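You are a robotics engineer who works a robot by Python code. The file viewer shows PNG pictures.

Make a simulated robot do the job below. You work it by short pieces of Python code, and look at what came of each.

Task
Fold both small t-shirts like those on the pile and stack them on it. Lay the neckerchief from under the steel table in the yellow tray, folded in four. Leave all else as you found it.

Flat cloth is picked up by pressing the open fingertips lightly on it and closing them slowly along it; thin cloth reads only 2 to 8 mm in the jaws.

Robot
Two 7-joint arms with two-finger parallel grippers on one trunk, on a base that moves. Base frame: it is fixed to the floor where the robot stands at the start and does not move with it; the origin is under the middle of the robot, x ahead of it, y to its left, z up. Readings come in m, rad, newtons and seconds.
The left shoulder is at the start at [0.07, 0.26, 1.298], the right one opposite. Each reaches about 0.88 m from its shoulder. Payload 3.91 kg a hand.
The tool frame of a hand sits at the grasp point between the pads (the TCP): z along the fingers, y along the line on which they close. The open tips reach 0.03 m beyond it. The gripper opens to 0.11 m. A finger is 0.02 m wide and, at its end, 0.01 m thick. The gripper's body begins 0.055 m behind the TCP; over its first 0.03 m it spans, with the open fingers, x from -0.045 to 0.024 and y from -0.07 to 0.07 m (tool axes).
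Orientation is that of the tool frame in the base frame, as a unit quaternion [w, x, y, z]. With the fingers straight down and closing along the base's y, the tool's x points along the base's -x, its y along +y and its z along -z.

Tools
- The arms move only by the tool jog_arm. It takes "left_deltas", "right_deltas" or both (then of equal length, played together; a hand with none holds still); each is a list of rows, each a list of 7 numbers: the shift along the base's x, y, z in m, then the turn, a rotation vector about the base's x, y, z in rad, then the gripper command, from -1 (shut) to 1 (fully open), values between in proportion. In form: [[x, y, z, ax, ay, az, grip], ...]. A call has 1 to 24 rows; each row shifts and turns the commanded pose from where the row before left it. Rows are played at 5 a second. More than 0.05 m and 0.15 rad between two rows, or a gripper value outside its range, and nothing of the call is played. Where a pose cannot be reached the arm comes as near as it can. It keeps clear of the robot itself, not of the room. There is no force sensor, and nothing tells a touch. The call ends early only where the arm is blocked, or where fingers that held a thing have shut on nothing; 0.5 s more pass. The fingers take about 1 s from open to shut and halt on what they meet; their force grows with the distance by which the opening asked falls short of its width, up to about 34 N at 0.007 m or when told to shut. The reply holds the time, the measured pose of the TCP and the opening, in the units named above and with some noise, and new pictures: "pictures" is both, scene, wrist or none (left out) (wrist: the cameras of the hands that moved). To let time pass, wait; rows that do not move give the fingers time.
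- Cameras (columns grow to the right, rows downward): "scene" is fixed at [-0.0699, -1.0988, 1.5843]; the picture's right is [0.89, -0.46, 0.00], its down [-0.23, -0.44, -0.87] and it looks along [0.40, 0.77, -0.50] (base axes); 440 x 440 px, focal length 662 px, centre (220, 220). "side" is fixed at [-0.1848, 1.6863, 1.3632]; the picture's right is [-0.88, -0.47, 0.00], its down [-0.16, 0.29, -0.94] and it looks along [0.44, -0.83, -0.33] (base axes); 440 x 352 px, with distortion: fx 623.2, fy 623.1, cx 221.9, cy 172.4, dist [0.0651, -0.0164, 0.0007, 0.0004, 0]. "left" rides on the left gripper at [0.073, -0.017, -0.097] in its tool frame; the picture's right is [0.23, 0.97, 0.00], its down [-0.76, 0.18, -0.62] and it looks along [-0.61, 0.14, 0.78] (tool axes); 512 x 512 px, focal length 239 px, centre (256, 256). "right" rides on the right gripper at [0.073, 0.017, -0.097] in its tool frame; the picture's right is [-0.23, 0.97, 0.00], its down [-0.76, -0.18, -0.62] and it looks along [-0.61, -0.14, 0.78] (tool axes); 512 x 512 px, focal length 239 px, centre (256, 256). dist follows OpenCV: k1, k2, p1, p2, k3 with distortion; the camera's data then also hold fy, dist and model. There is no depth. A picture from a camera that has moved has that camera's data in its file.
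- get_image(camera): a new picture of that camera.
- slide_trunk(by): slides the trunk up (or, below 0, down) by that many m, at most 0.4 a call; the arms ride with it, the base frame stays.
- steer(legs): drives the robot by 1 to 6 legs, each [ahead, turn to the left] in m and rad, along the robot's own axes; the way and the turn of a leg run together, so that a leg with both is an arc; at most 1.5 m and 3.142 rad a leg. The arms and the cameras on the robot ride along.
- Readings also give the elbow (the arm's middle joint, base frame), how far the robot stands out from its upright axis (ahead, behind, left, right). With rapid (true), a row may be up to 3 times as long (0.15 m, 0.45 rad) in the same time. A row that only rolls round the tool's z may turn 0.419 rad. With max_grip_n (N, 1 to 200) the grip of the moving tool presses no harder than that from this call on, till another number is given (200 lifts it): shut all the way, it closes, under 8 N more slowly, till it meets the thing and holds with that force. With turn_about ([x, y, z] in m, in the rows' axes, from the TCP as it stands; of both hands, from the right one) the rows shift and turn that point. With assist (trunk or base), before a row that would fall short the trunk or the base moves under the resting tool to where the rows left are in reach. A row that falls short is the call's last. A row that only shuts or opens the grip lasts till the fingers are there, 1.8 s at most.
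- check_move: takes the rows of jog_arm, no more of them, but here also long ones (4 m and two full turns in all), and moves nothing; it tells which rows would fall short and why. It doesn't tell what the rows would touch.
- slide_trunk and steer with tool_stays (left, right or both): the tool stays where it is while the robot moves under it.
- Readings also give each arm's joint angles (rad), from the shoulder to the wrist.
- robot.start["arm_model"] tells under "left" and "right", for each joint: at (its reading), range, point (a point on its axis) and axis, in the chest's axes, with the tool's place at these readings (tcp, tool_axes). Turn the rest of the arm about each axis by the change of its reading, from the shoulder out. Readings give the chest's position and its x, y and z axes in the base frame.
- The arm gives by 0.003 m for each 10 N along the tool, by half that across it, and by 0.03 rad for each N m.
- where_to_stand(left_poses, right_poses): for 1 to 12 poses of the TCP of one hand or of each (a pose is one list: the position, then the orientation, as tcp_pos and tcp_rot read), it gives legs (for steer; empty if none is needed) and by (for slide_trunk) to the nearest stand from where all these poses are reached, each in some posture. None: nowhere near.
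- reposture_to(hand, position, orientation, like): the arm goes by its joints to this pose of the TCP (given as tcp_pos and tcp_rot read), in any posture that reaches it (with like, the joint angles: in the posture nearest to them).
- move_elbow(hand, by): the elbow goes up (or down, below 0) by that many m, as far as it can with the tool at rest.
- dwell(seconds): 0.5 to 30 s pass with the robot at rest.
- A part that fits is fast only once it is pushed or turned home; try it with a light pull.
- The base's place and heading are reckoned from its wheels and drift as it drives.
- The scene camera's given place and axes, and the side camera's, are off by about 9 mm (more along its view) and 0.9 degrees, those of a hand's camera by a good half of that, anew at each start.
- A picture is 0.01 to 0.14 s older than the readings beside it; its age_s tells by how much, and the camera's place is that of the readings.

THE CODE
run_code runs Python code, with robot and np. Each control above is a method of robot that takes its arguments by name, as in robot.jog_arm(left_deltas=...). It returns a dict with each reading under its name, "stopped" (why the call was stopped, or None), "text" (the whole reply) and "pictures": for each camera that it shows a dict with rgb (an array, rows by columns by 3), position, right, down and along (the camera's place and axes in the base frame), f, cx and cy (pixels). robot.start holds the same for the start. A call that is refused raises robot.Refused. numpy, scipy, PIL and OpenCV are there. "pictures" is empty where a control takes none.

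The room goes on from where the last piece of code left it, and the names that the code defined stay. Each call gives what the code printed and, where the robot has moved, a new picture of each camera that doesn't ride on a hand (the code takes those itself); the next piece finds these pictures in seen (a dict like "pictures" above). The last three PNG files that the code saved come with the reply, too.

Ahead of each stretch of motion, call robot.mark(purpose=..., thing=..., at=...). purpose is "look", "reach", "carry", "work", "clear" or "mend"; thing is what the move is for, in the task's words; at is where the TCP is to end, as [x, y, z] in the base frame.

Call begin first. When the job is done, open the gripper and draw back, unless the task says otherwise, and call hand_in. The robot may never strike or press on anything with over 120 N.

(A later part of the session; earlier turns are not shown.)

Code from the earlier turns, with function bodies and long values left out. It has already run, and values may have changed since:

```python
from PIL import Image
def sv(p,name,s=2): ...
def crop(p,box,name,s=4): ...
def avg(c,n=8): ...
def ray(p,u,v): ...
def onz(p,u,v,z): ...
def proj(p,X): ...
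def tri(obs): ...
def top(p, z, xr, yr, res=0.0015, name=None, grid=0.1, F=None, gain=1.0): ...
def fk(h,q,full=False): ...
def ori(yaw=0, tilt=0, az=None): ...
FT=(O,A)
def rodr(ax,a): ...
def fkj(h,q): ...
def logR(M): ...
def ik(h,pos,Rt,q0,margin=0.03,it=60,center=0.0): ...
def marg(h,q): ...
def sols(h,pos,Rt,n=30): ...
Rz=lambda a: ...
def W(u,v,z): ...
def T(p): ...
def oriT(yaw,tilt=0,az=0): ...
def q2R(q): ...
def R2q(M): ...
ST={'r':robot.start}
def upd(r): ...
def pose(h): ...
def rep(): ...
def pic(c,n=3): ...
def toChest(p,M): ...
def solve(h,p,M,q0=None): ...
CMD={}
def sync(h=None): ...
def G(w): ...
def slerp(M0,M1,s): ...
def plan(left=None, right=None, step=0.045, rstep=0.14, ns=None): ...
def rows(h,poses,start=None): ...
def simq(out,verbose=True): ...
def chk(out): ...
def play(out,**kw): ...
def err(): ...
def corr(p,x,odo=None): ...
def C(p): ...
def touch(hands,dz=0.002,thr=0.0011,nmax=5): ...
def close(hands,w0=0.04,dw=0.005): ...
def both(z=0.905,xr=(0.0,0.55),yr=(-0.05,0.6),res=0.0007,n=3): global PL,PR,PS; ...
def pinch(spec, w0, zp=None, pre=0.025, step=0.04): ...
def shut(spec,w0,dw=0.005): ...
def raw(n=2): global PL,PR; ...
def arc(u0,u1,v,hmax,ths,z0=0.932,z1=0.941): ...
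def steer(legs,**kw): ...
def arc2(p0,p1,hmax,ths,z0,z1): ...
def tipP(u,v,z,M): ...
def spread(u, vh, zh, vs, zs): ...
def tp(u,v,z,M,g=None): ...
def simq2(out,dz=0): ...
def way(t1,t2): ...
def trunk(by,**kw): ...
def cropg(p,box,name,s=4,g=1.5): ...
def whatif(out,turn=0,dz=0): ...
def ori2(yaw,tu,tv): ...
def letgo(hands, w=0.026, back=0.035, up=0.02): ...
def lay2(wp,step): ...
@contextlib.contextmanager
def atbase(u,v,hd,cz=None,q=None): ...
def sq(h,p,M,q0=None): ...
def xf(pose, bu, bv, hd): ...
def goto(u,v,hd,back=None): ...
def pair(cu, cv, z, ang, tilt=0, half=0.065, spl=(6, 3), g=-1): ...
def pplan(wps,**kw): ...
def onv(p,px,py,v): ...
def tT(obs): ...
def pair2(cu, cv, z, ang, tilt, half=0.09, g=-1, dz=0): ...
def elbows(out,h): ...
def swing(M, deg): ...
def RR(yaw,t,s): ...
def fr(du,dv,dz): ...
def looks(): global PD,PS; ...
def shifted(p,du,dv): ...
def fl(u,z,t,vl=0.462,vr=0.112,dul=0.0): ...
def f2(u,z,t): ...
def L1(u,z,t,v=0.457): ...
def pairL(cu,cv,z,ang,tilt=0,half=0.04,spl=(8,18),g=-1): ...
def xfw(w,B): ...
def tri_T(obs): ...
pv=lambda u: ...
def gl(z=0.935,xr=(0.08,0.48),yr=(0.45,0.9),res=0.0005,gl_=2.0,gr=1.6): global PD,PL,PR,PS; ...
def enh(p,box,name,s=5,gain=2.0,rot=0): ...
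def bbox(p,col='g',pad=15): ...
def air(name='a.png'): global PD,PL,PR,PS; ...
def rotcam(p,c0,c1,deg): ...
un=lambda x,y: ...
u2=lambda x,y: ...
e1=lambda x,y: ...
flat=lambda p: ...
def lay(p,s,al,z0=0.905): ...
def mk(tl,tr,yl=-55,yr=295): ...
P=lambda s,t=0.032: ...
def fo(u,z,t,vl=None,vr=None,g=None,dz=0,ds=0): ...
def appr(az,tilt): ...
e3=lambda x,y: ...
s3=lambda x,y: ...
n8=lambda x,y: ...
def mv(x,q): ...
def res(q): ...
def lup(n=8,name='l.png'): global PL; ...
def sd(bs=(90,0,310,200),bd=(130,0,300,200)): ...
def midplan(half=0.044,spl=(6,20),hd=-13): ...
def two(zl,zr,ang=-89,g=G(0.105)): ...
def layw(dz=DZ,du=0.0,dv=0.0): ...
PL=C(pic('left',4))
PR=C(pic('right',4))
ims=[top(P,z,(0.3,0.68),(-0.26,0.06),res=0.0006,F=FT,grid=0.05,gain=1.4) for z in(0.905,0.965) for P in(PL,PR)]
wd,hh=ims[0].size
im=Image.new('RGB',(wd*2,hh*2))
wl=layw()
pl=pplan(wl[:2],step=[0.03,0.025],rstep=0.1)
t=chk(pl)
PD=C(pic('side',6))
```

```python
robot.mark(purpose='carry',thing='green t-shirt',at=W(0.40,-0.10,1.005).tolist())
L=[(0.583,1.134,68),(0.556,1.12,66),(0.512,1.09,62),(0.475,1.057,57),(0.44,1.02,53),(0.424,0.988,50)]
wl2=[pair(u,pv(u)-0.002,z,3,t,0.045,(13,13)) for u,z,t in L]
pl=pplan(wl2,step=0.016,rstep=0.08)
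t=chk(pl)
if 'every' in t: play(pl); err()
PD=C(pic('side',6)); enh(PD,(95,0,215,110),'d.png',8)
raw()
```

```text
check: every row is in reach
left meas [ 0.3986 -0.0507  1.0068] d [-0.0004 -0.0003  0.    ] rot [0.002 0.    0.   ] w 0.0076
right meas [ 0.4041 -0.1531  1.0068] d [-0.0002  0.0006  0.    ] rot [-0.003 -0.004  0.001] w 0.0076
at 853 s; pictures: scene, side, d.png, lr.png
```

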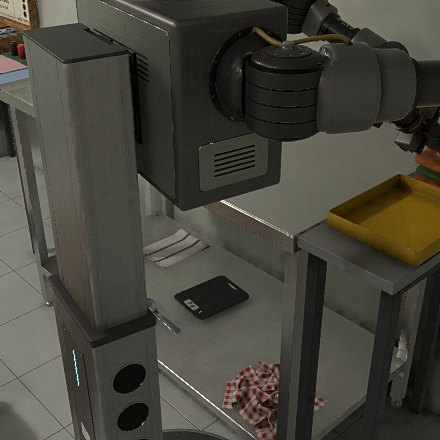

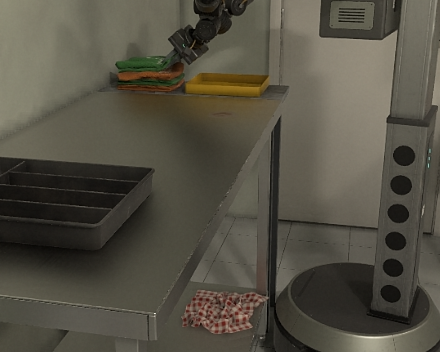

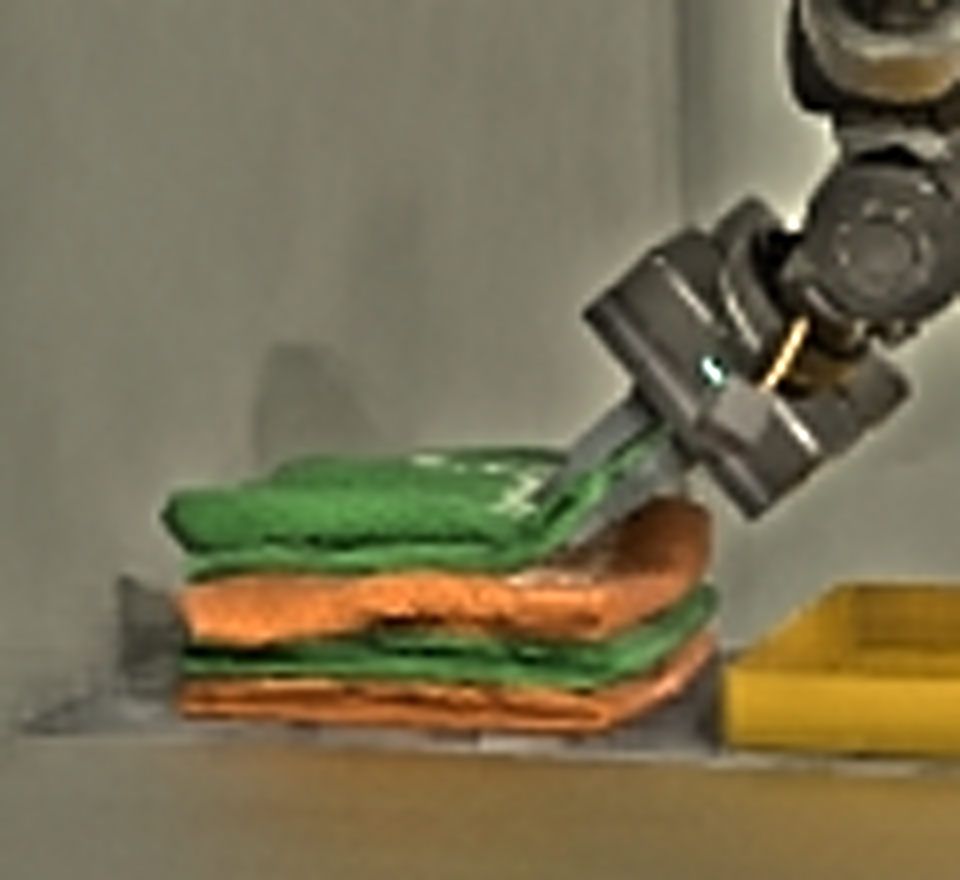

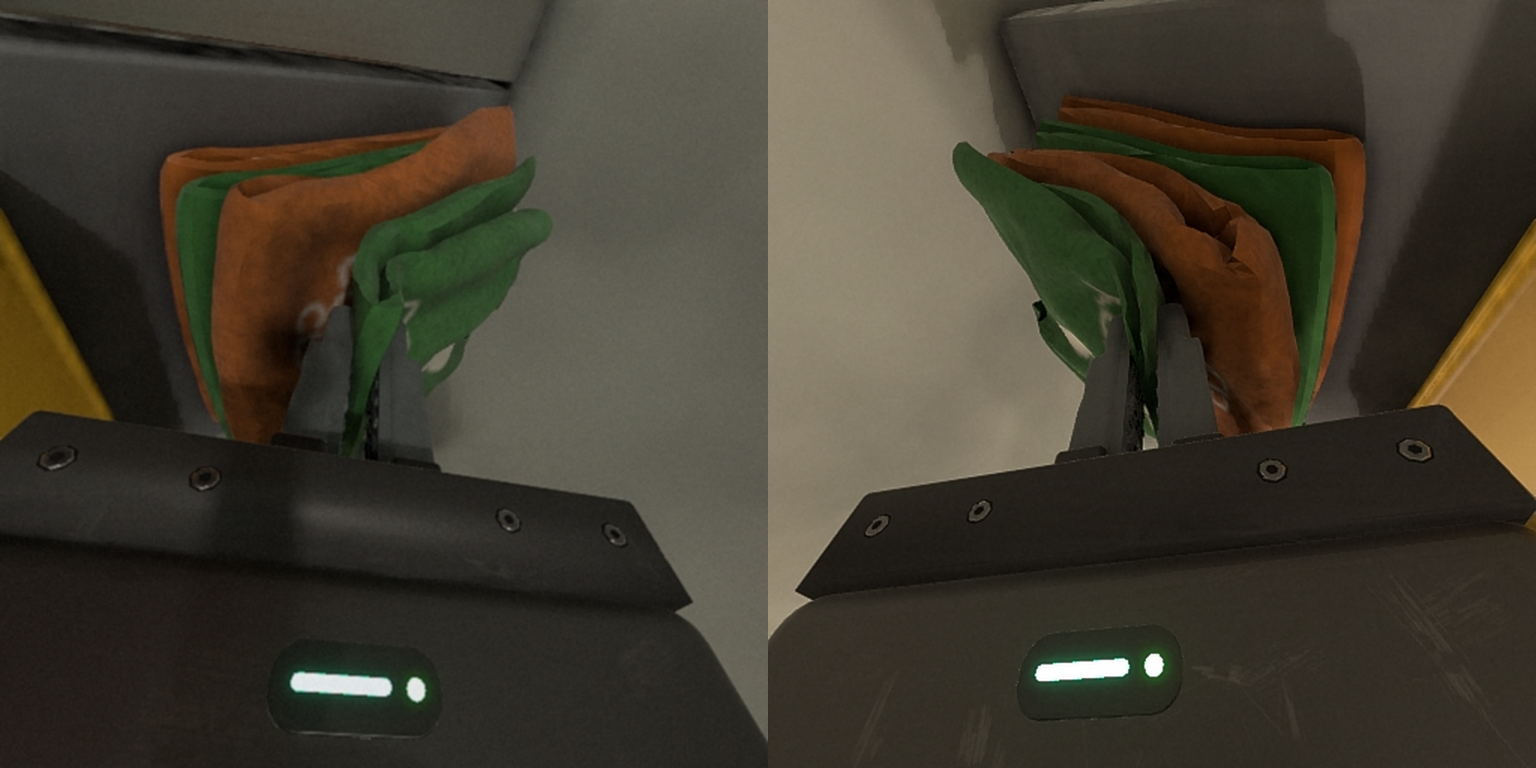

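```python
robot.mark(purpose='clear',thing='green t-shirt',at=W(0.34,-0.095,1.2).tolist())
kw={}
up=pair(0.36,-0.095,1.18,3,42,0.075,(10,10),G(0.03))
for h in('left','right'):
    p,M,g=CMD[h]; y=M[:,1]*np.sign(M[2,1]); p1=p+y*(0.03-0.0076)/2*0.8
    kw[h]=[(p1,None,G(0.03)),(None,None,None),(p1-M[:,2]*0.06,None,None),up[h]]
pl=plan(**kw,ns=[3,1,5,0],step=0.035)
t=chk(pl)
if 'every' in t: play(pl); err()
PD=C(pic('side',6)); enh(PD,(95,0,215,110),'d.png',8)
raw(4)
ims=[top(P,0.99,(0.3,0.68),(-0.26,0.06),res=0.0006,F=FT,grid=0.05,gain=1.4) for P in(PL,PR)]
wd,hh=ims[0].size
im=Image.new('RGB',(wd*2,hh))
for i,x in enumerate(ims): im.paste(x,((i%2)*wd,(i//2)*hh))
im.save('q.png')
```

```text
check: every row is in reach
left meas [ 0.335  -0.0159  1.2018] d [-0.001   0.     -0.0002] rot [-0.001 -0.004  0.001] w 0.0297
right meas [ 0.3442 -0.1743  1.2021] d [-0.0003  0.0018  0.0001] rot [ 0.001  0.003 -0.003] w 0.0297
at 857 s; pictures: scene, side, d.png, lr.png, q.png
```

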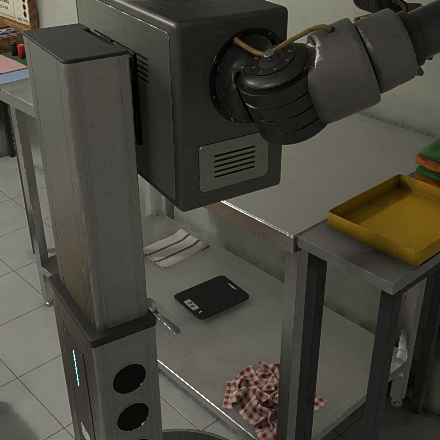

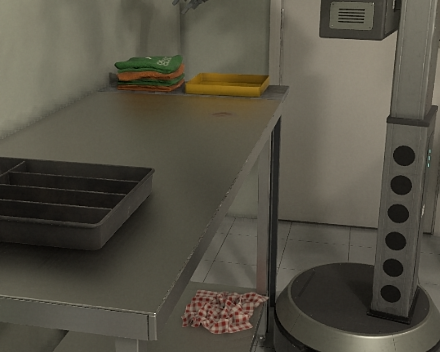

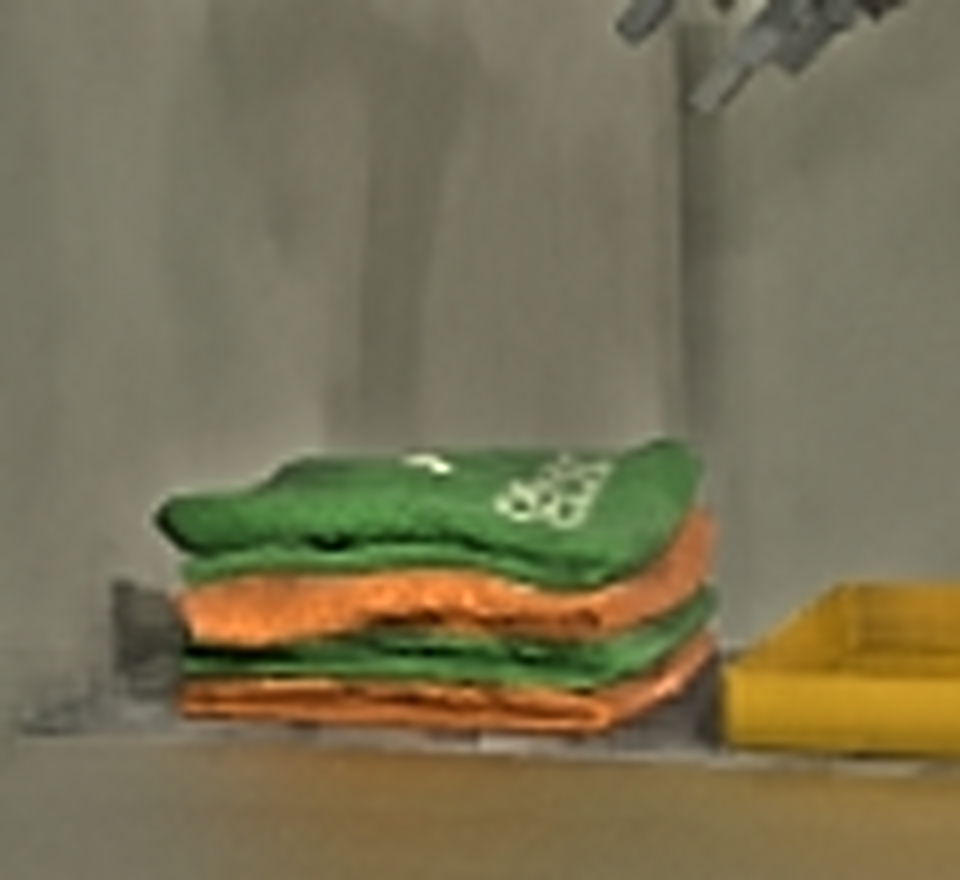

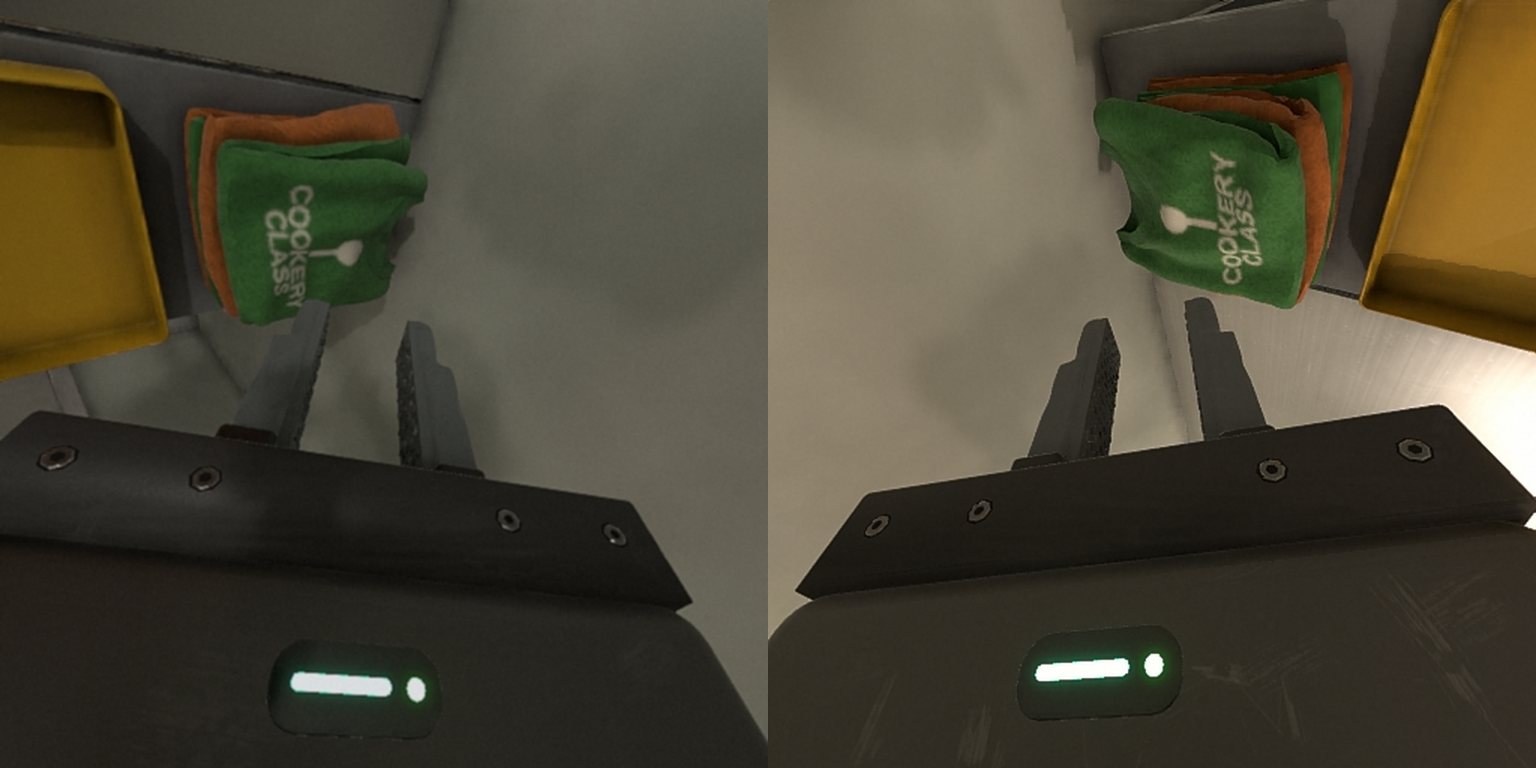

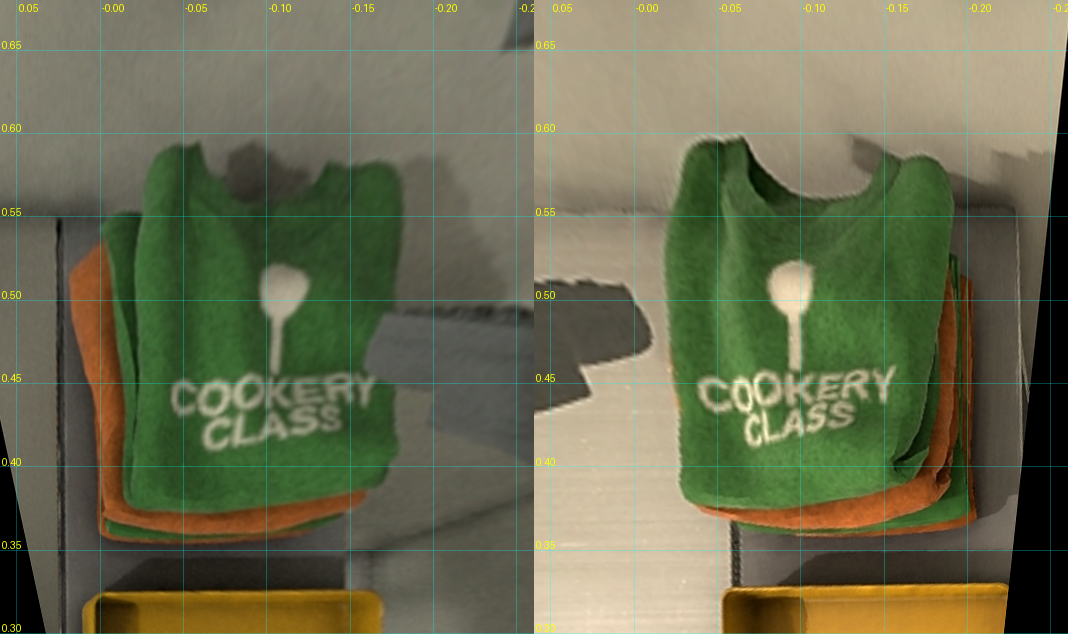

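```python
print(robot.start['text'][:3000])
print({k:v for k,v in ST['r'].items() if k not in('pictures','text')})
PS=C(pic('scene',8));PD=C(pic('side',8))
enh(PS,(205,345,345,440),'s.png',8); enh(PD,(170,275,280,345),'d.png',10)
a=top(PS,0.205,(-0.05,0.45),(-0.05,0.45),res=0.0008,F=FT,grid=0.05,gain=1.5);b=top(PD,0.205,(-0.05,0.45),(-0.05,0.45),res=0.0008,F=FT,grid=0.05,gain=1.5)
im=Image.new('RGB',(a.width*2,a.height)); im.paste(a,(0,0)); im.paste(b,(a.width,0)); im.save('q.png')
```

```text
t: 0.0
left_tcp_pos: [0.5135, 0.3705, 1.1609]
left_tcp_rot: [0.0, 0.0, 1.0, 0.0]
left_grip_width: 0.11
left_joint angles: [-0.883, 2.402, 0.874, 1.794, -1.274, 0.435, 2.515]
left_elbow: [0.311, 0.498, 1.47]
right_tcp_pos: [0.4546, -0.0396, 1.1011]
right_tcp_rot: [-0.001, -0.001, 1.0, -0.001]
right_grip_width: 0.11
right_joint angles: [2.281, -0.079, -2.351, 1.927, -0.585, 0.424, -2.784]
right_elbow: [0.369, -0.208, 1.526]
trunk travel left (down, up): [-0.808, 0.132]
robot x, y, heading: [0.0005, 0.0054, -0.003]
stands out: [0.57, 0.28, 0.58, 0.32]
chest position: [0.0003, 0.0002, 1.2977]
chest axes: [[1.0, 0.0, -0.0002], [0.0, 1.0, -0.0002], [0.0002, 0.0002, 1.0]]
{'stopped': None, 't': 857.5, 'left_tcp_pos': [0.9067, -0.1006, 1.2018], 'left_tcp_rot': [0.277, 0.571, 0.734, 0.242], 'left_grip_width': 0.0297, 'left_joint angles': [2.037, 0.061, -1.909, 1.688, -1.237, -0.326, 1.799], 'left_elbow': [0.6781, 0.106, 1.473], 'right_tcp_pos': [0.9566, -0.2512, 1.2021], 'right_tcp_rot': [-0.336, 0.77, -0.523, 0.143], 'right_grip_width': 0.0297, 'right_joint angles': [2.042, 0.457, -2.044, 1.73, -0.719, -0.155, 0.988], 'right_elbow': [0.702, -0.551, 1.459], "left joints allow a turn about the tool's z of": [5.061, -1.222], "right joints allow a turn about the tool's z of": [2.094, -4.189],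 'trunk travel left (down, up)': [-0.822, 0.118], 'robot x, y, heading': [0.287, -0.1762, 0.071], 'stands out': [0.71, 0.28, 0.33, 0.48], 'chest position': [0.2846, -0.1776, 1.312], 'chest axes': [[0.9974, 0.0722, -0.0006], [-0.0722, 0.9974, 0.0002], [0.0006, -0.0001, 1.0]]}
at 857 s; pictures: s.png, d.png, q.png
```

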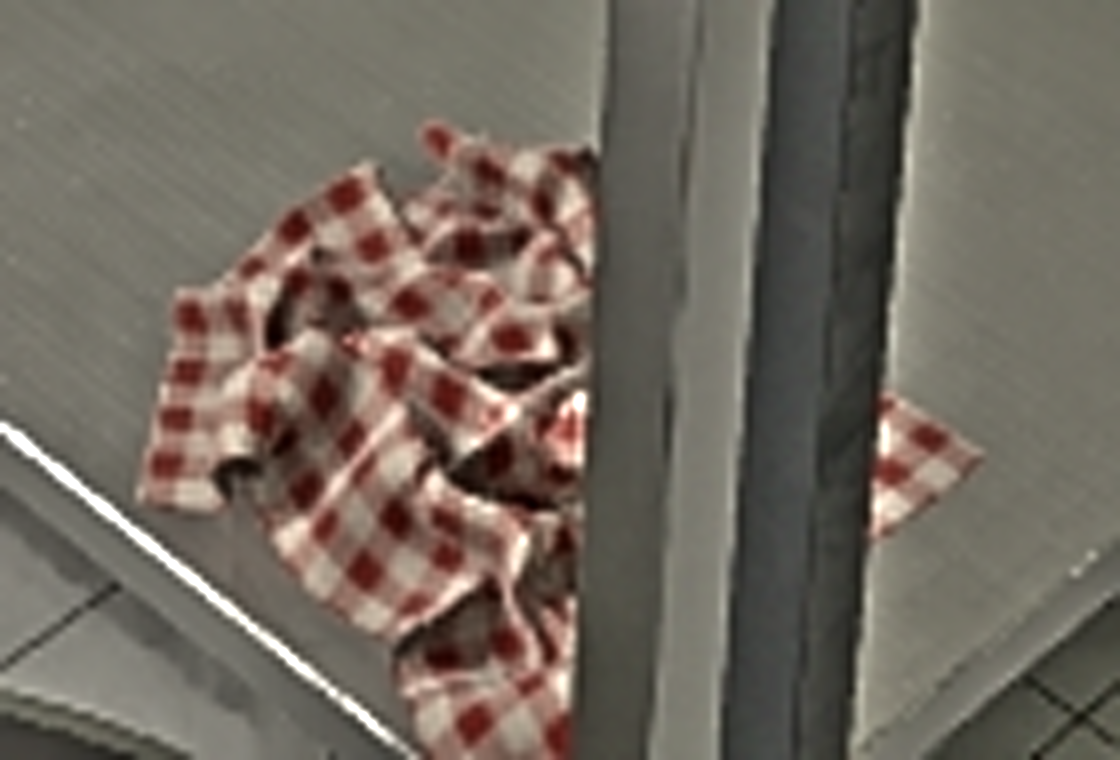

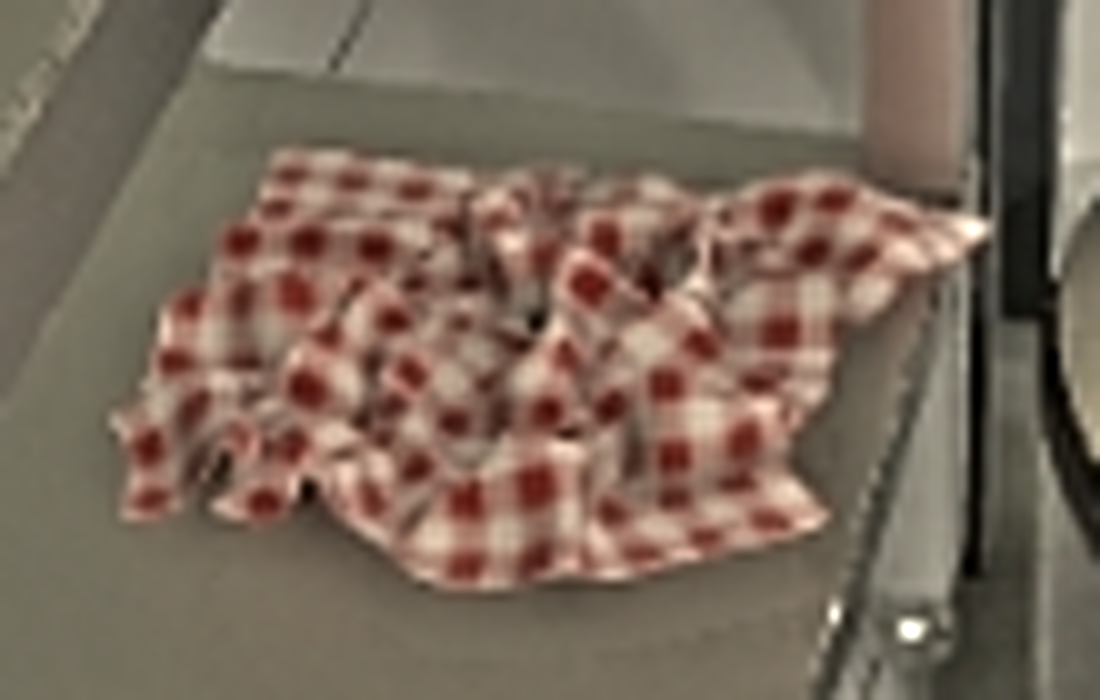

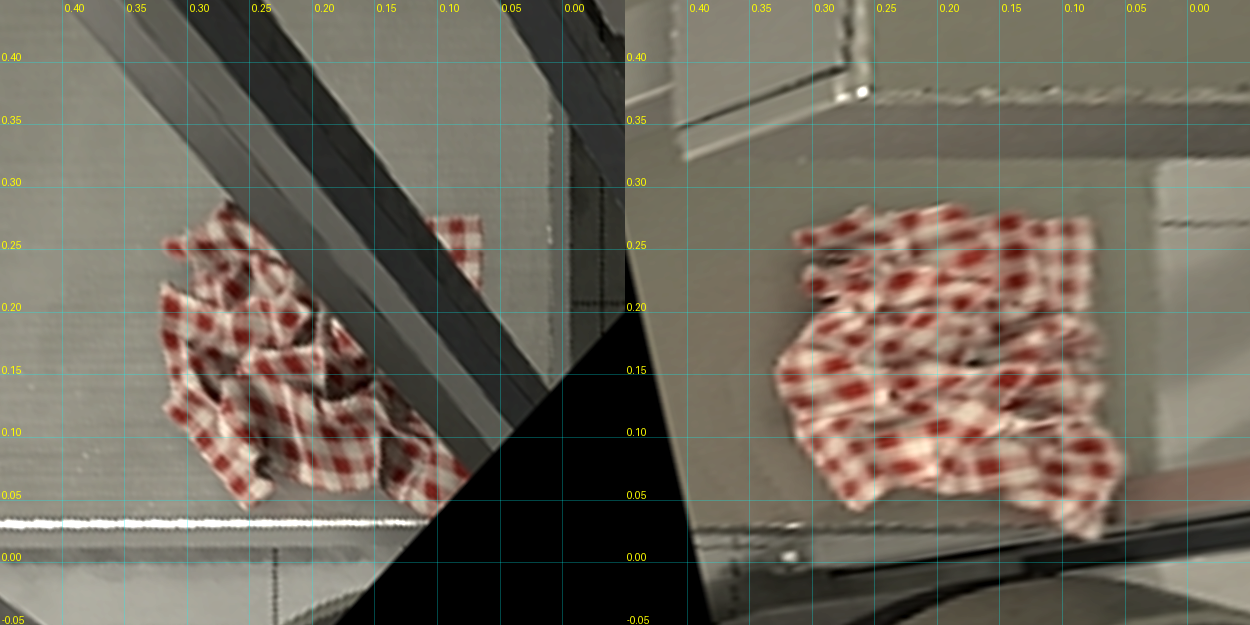

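```python
# near-right corner and leg from the two fixed cameras
print('NL',tT([(PS,205+140/8,345+500/8),(PD,170+828/10,275+520/10)]))
print('FR',tT([(PS,205+985/8,345+457/8),(PD,170+275/10,275+150/10)]))
print('FL',tT([(PS,205+425/8,345+125/8),(PD,170+122/10,275+518/10)]))
for z in(0.2,0.21,0.22,0.23,0.24): print(z,T(onz(PD,170+990/10,275+226/10,z)).round(3))
```

```text
NL (array([0.044, 0.257, 0.2  ]), [0.0019, 0.0019])
FR (array([0.281, 0.069, 0.199]), [0.0007, 0.0007])
FL (array([0.26 , 0.321, 0.206]), [0.005, 0.005])
0.2 [0.019 0.066 0.2  ]
0.21 [0.017 0.083 0.21 ]
0.22 [0.015 0.099 0.22 ]
0.23 [0.012 0.116 0.23 ]
0.24 [0.01  0.132 0.24 ]
at 857 s; pictures: none, as the robot has not moved
```

```python
def tryp(h,ps,B,cz,q0=None):
    with atbase(*B,cz):
        q=np.array(ST['r'][h+'_joint angles']) if q0 is None else q0
        out=[]
        for p in ps:
            q,e=sq(h,p[0],p[1],q); pts=fkj(h,q)[3]
            Cx=np.array(ST['r']['chest axes']).T; cp=np.array(ST['r']['chest position'])
            out.append((round(e,4),round(marg(h,q),2),T(Cx@pts[3]+cp).round(2).tolist(),T(Cx@pts[5]+cp).round(2).tolist()))
        return out
for bu in(-0.52,-0.58,-0.64):
  for cz in(0.6,0.7):
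    B=(bu,0.11,0.0)
    print(bu,cz)
    print(' L',tryp('left',[tp(-0.09,0.28,cz-0.32,ori2(-90,30,0)),tp(0.06,0.26,0.2,ori2(-90,0,0))],B,cz))
    print(' R',tryp('right',[tp(-0.09,0.07,cz-0.32,ori2(90,40,0)),tp(0.04,0.095,0.21,ori2(90,60,0)),tp(0.04,0.095,0.21,ori2(90,80,0))],B,cz))
```

```text
-0.52 0.6
 L [(np.float64(0.0), 0.04, [-0.09, 0.37, 0.71], [-0.2, 0.28, 0.47]), (np.float64(0.0), 0.36, [-0.08, 0.42, 0.6], [0.06, 0.26, 0.42])]
 R [(np.float64(0.0041), 0.02, [-0.12, 0.01, 0.67], [-0.23, 0.07, 0.45]), (np.float64(0.0002), 0.02, [-0.11, 0.01, 0.56], [-0.15, 0.09, 0.32]), (np.float64(0.0), 0.18, [-0.11, -0.12, 0.44], [-0.18, 0.09, 0.25])]
-0.52 0.7
 L [(np.float64(0.0), 0.04, [-0.09, 0.37, 0.81], [-0.2, 0.28, 0.57]), (np.float64(0.0), 0.36, [-0.09, 0.41, 0.6], [0.06, 0.26, 0.42])]
 R [(np.float64(0.0041), 0.02, [-0.12, 0.01, 0.77], [-0.23, 0.07, 0.55]), (np.float64(0.0), 0.39, [-0.12, -0.13, 0.52], [-0.15, 0.09, 0.32]), (np.float64(0.0), 0.1, [-0.14, -0.06, 0.5], [-0.18, 0.09, 0.25])]
-0.58 0.6
 L [(np.float64(0.0), 0.24, [-0.15, 0.45, 0.68], [-0.2, 0.28, 0.47]), (np.float64(0.0), 0.33, [-0.13, 0.37, 0.58], [0.06, 0.26, 0.42])]
 R [(np.float64(0.0), 0.15, [-0.16, -0.03, 0.68], [-0.23, 0.07, 0.45]), (np.float64(0.0), 0.55, [-0.16, -0.18, 0.45], [-0.15, 0.09, 0.32]), (np.float64(0.0), 0.28, [-0.16, -0.1, 0.48], [-0.18, 0.09, 0.25])]
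-0.58 0.7
 L [(np.float64(0.0), 0.24, [-0.15, 0.45, 0.78], [-0.2, 0.28, 0.57]), (np.float64(0.0), 0.35, [-0.15, 0.33, 0.59], [0.06, 0.26, 0.42])]
 R [(np.float64(0.0), 0.15, [-0.16, -0.03, 0.78], [-0.23, 0.07, 0.55]), (np.float64(0.0), 0.49, [-0.19, -0.16, 0.5], [-0.15, 0.09, 0.32]), (np.float64(0.0), 0.34, [-0.34, -0.1, 0.37], [-0.18, 0.09, 0.25])]
-0.64 0.6
 L [(np.float64(0.0), 0.35, [-0.22, 0.48, 0.66], [-0.2, 0.28, 0.47]), (np.float64(0.0114), 0.02, [-0.2, 0.31, 0.56], [0.05, 0.26, 0.42])]
 R [(np.float64(0.0), 0.25, [-0.2, -0.09, 0.66], [-0.23, 0.07, 0.45]), (np.float64(0.0), 0.55, [-0.23, -0.18, 0.45], [-0.15, 0.09, 0.32]), (np.float64(0.0), 0.18, [-0.23, -0.13, 0.45], [-0.18, 0.09, 0.25])]
-0.64 0.7
 L [(np.float64(0.0), 0.35, [-0.22, 0.48, 0.76], [-0.2, 0.28, 0.57]), (np.float64(0.1029), 0.02, [-0.23, 0.28, 0.56], [0.01, 0.24, 0.4])]
 R [(np.float64(0.0), 0.25, [-0.2, -0.09, 0.76], [-0.23, 0.07, 0.55]), (np.float64(0.0), 0.47, [-0.28, -0.15, 0.46], [-0.15, 0.09, 0.32]), (np.float64(0.0), 0.28, [-0.35, -0.07, 0.4], [-0.18, 0.09, 0.25])]
at 857 s; pictures: none, as the robot has not moved
```

```python
robot.mark(purpose='reach',thing='neckerchief',at=W(-0.105,0.175,0.41).tolist())
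steer([[-0.292,0.19]])
cz=ST['r']['chest position'][2]
hv={'left':tp(-0.085,0.285,cz-0.28,ori2(-90,30,0),G(0.045)),'right':tp(-0.085,0.075,cz-0.28,ori2(90,38,0),G(0.045))}
pl=pplan([hv]); simq(pl); t=chk(pl)
if 'every' in t:
    play(pl); rep(); print(ST['r']['stands out'])
```

```text
t 860.1 base T [-0.577  0.098] hd 0.01 chest z 1.312
left [0.0472 0.1343 1.2018] w 0.0297 q [ 2.04  0.06 -1.91  1.68 -1.24 -0.33  1.8 ] elb [-0.17  0.35  1.47]
right [ 0.0873 -0.0192  1.2023] w 0.0297 q [ 2.04  0.46 -2.04  1.73 -0.72 -0.16  0.99] elb [-0.19 -0.3   1.46]
left 6 rows; max err 0.0000 min margin 0.19 bad [] q end [ 1.96  0.34 -2.21  2.32 -1.12 -0.55  1.89]
right 6 rows; max err 0.0000 min margin 0.17 bad [] q end [ 1.98 -0.23 -2.17  2.12 -1.23 -0.49  2.35]
check: every row is in reach
t 862.6 base T [-0.577  0.098] hd 0.01 chest z 1.3127
left [-0.1006  0.2849  1.058 ] w 0.0456 q [ 1.92  0.36 -2.14  2.33 -1.19 -0.55  1.9 ] elb [-0.16  0.47  1.42]
right [-0.103   0.074   1.0553] w 0.0456 q [ 1.94 -0.2  -2.14  2.12 -1.29 -0.5   2.34] elb [-0.16 -0.06  1.43]
[0.52, 0.28, 0.45, 0.33]
at 863 s; pictures: scene, side
```

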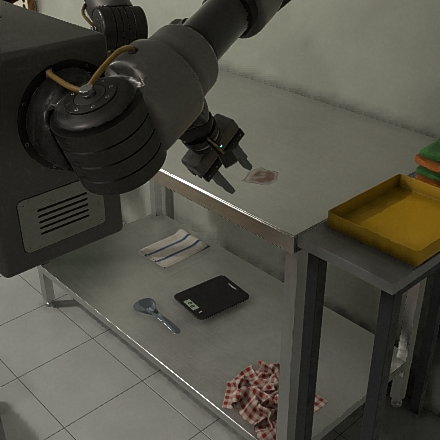

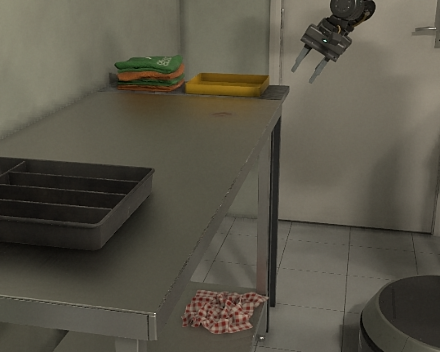

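```python
trunk(-0.34); trunk(-0.33); rep()
raw(4)
ims=[top(P,0.203,(-0.05,0.37),(-0.02,0.38),res=0.0005,F=FT,grid=0.05,gain=1.4) for P in(PL,PR)]
wd,hh=ims[0].size
im=Image.new('RGB',(wd*2,hh))
for i,x in enumerate(ims): im.paste(x,((i%2)*wd,(i//2)*hh))
im.save('q.png')
```

```text
t 871.4 base T [-0.577  0.098] hd 0.01 chest z 0.6423
left [-0.1007  0.2852  0.3894] w 0.0456 q [ 1.92  0.36 -2.14  2.33 -1.19 -0.55  1.9 ] elb [-0.17  0.47  0.75]
right [-0.103   0.0743  0.3867] w 0.0456 q [ 1.95 -0.2  -2.14  2.12 -1.28 -0.5   2.34] elb [-0.16 -0.06  0.76]
at 871 s; pictures: scene, side, lr.png, q.png
```

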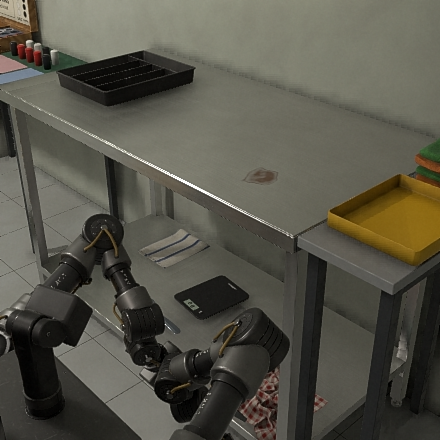

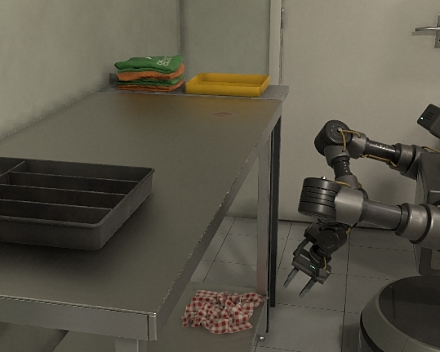

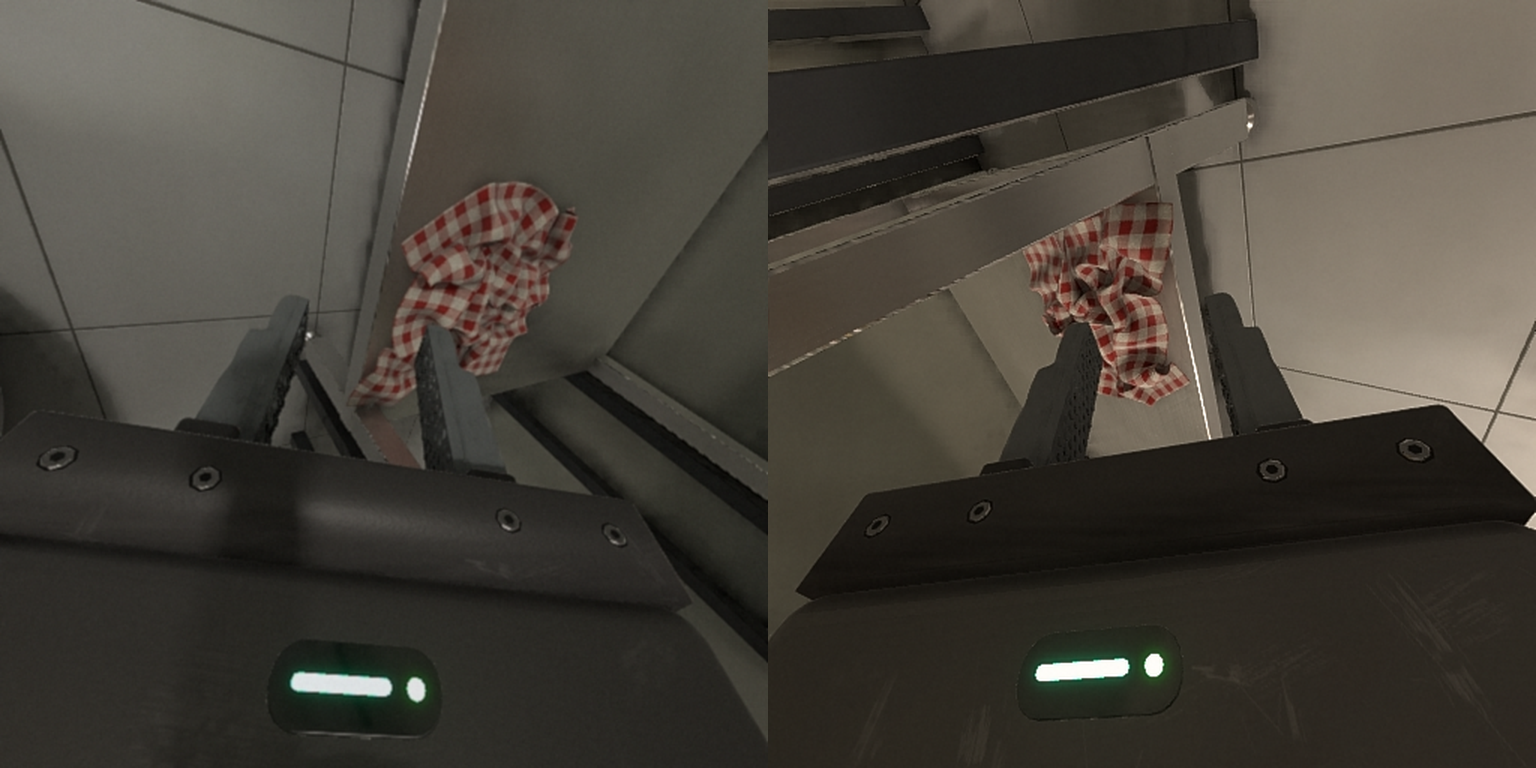

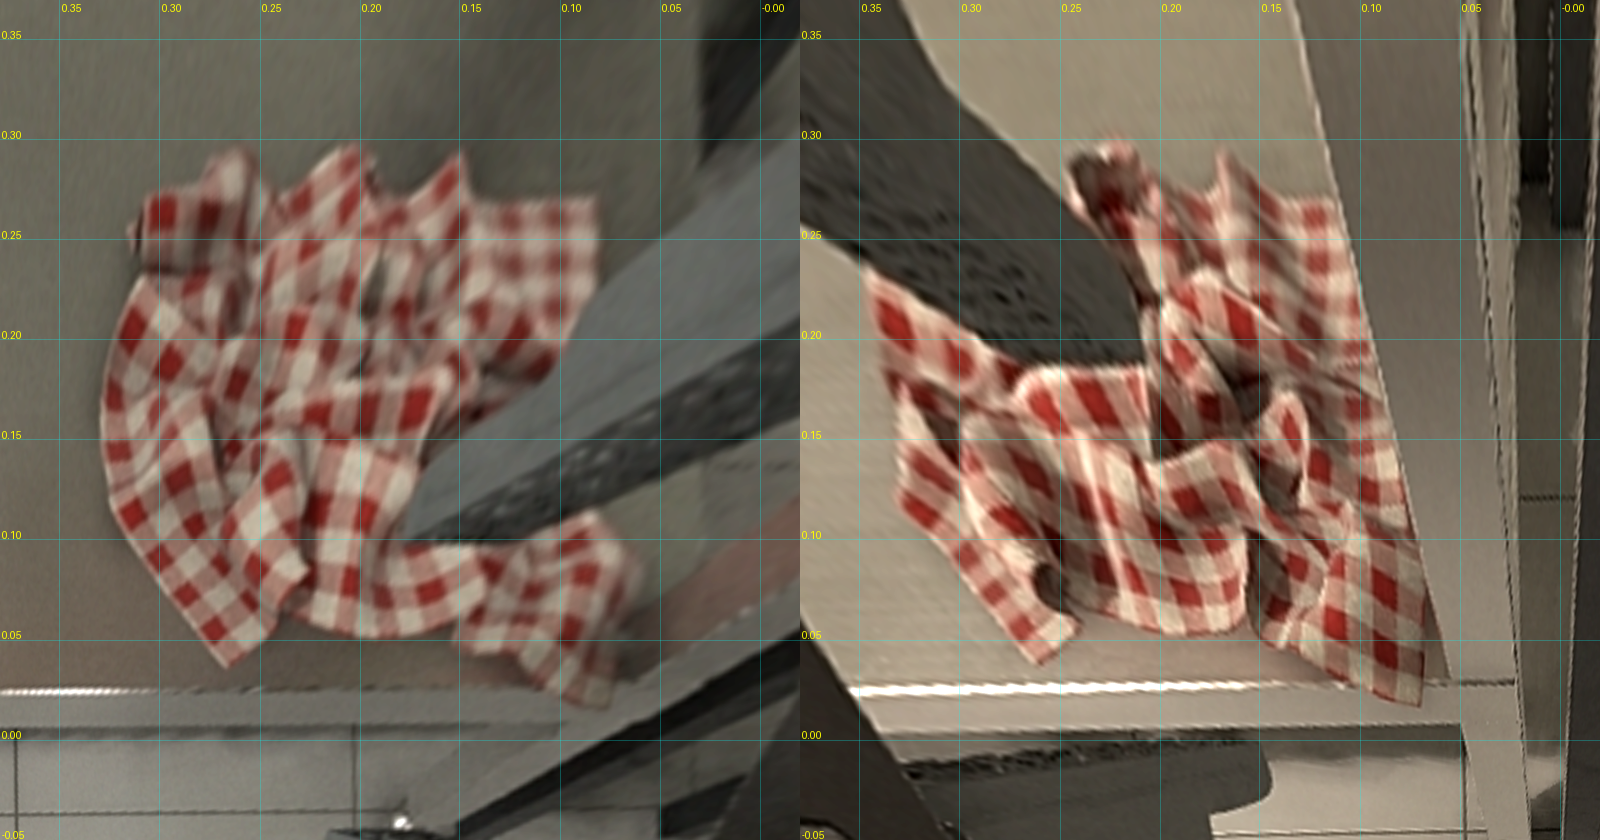

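```python
enh(PL,(215,105,395,285),'l.png',6); enh(PR,(150,110,330,290),'r.png',6)
print('NL',tT([(PL,403/1.5,245/1.5),(PR,(1189-768)/1.5,383/1.5)]))
print('NR',tT([(PL,350/1.5,404/1.5),(PR,(1173-768)/1.5,204/1.5)]))
```

```text
NL (array([0.04 , 0.265, 0.202]), [0.0006, 0.0006])
NR (array([0.023, 0.072, 0.197]), [0.0011, 0.0011])
at 871 s; pictures: l.png, r.png
```

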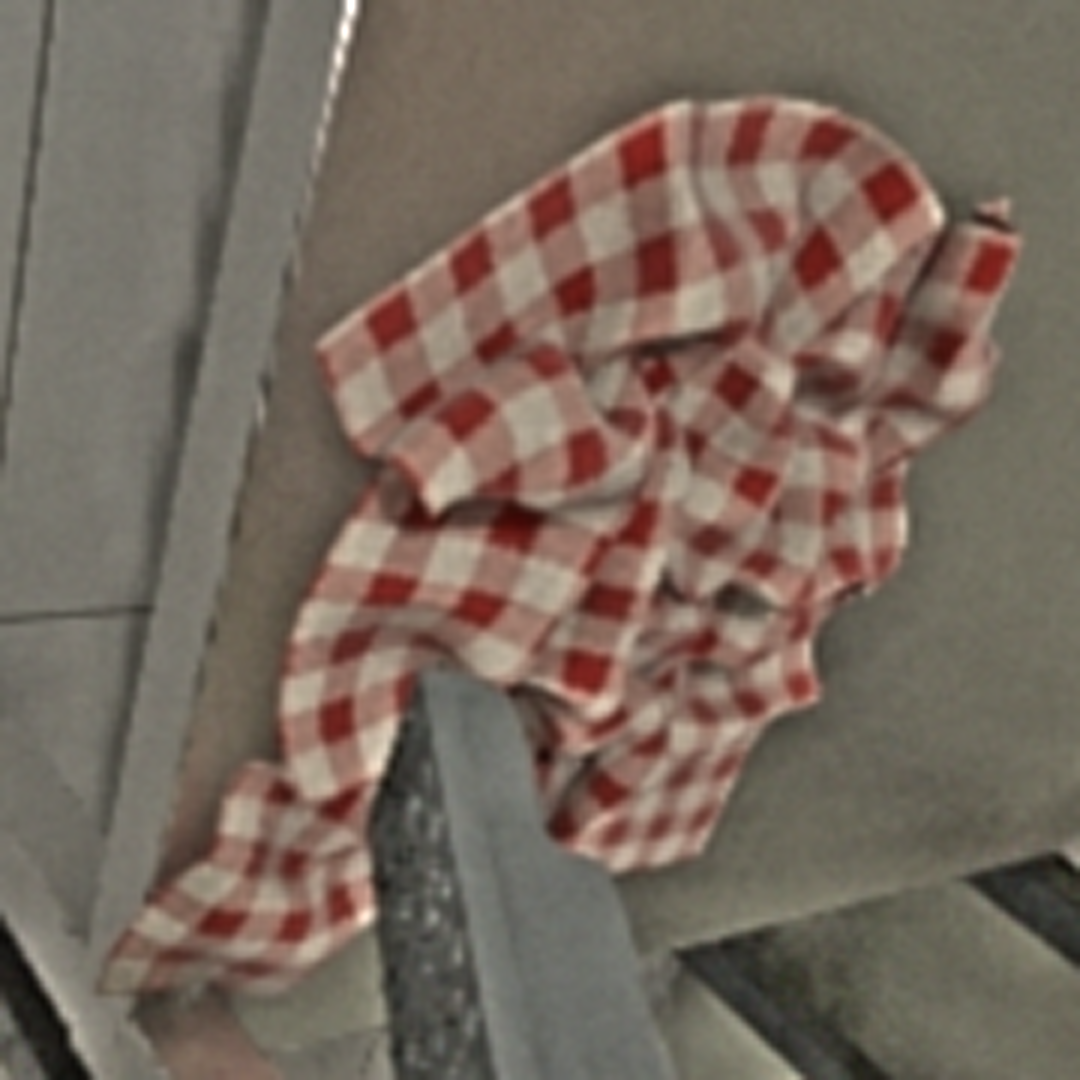

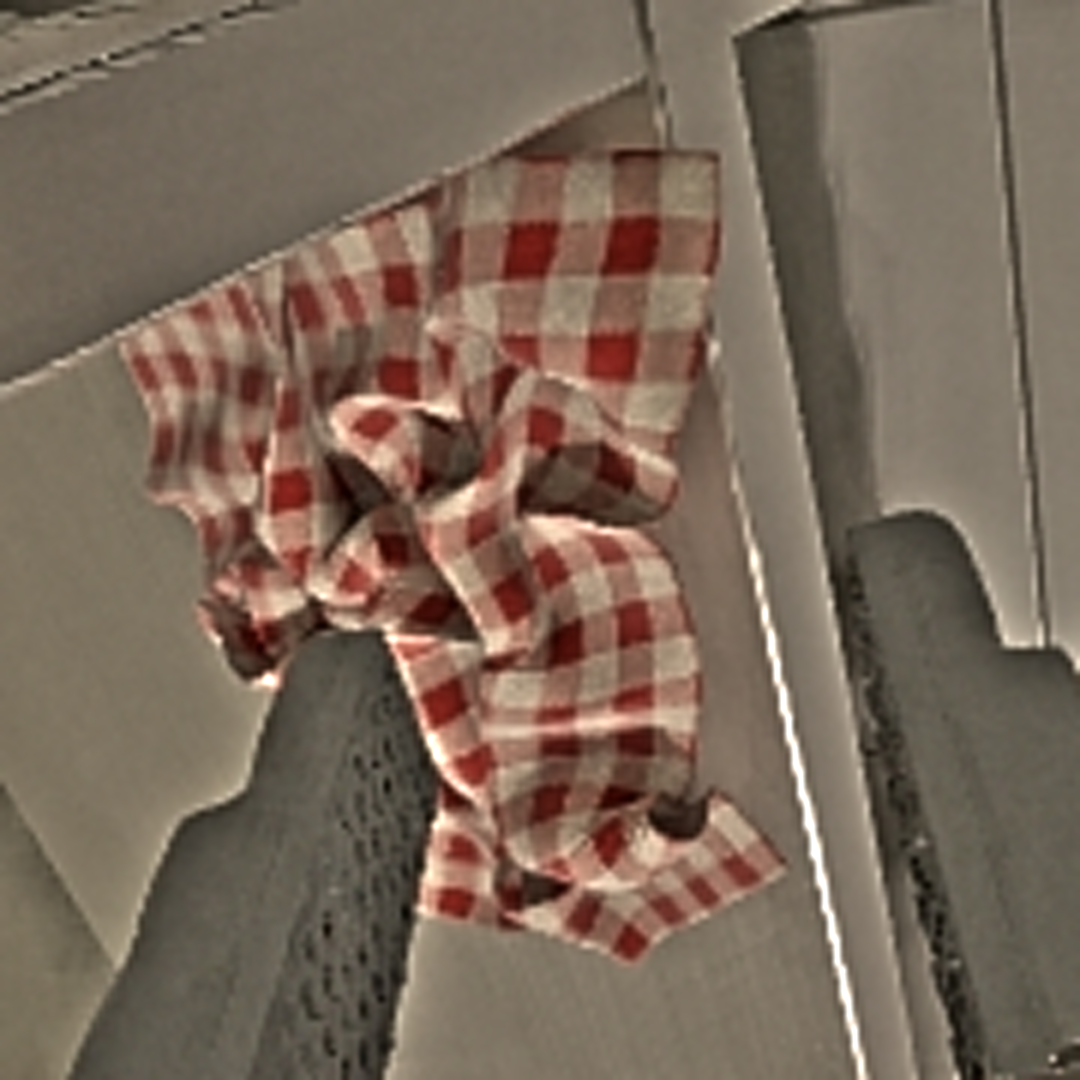

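```python
TH=55
ML=Rz(np.radians(17))@ori2(-90,TH,0); MR=Rz(np.radians(4))@ori2(90,TH,0)
def upf(u,v,z,M,w):
    y=M[:,1]*np.sign(M[2,1]); return (W(u,v,z)-y*w/2-M[:,2]*0.03,M,G(w))
pre={'left':upf(0.062,0.274,0.232,ML,0.10),'right':upf(0.046,0.088,0.232,MR,0.075)}
for h,w in(('left',0.10),('right',0.075)):
    p,M,g=pre[h]; y=M[:,1]*np.sign(M[2,1]); print(h,'lower tip',T(p+M[:,2]*0.03-y*w/2).round(3),'cam',T(p+M@np.array([0.073,0,-0.097])).round(3),'body top',T(p+M@np.array([0.024,0,-0.055])+y*0.07).round(3))
robot.mark(purpose='reach',thing='neckerchief',at=W(0.0,0.18,0.21).tolist())
pl=pplan([pre],step=0.035); simq(pl); t=chk(pl)
if 'every' in t: play(pl); err(); rep()
raw(4)
def shelf(z=0.201,xr=(-0.03,0.17),yr=(0.02,0.36),res=0.0003):
    ims=[top(P,z,xr,yr,res=res,F=FT,grid=0.02,gain=1.4) for P in(PL,PR)]
    wd,hh=ims[0].size
    im=Image.new('RGB',(wd,hh*2))
    for i,x in enumerate(ims): im.paste(x,(0,i*hh))
    im.save('q.png')
shelf()
```

```text
left lower tip [0.007 0.257 0.15 ] cam [-0.086  0.305  0.264] body top [-0.001  0.28   0.297]
right lower tip [0.003 0.085 0.171] cam [-0.074  0.006  0.274] body top [-0.003  0.061  0.307]
left 7 rows; max err 0.0000 min margin 0.14 bad [] q end [ 1.16  0.27 -1.86  1.55 -1.08 -1.34  1.47]
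right 7 rows; max err 0.0000 min margin 0.16 bad [] q end [ 1.22  0.11 -2.    1.56 -0.58 -1.26  0.96]
check: every row is in reach
left meas [0.0117 0.2578 0.2068] d [ 0.0006 -0.0007 -0.0014] rot [-0.003 -0.005 -0.004] w 0.1
right meas [2.000e-04 8.540e-02 2.172e-01] d [ 0.0002  0.0006 -0.0013] rot [-0.002 -0.002  0.002] w 0.0756
t 874.0 base T [-0.577  0.098] hd 0.01 chest z 0.6415
left [0.0117 0.2578 0.2068] w 0.1 q [ 1.36  0.06 -2.27  1.52 -1.19 -1.11  1.98] elb [-0.15  0.36  0.54]
right [2.000e-04 8.540e-02 2.172e-01] w 0.0756 q [ 1.39 -0.08 -2.28  1.53 -0.85 -1.11  1.54] elb [-0.14 -0.1   0.56]
at 874 s; pictures: scene, side, lr.png, q.png
```

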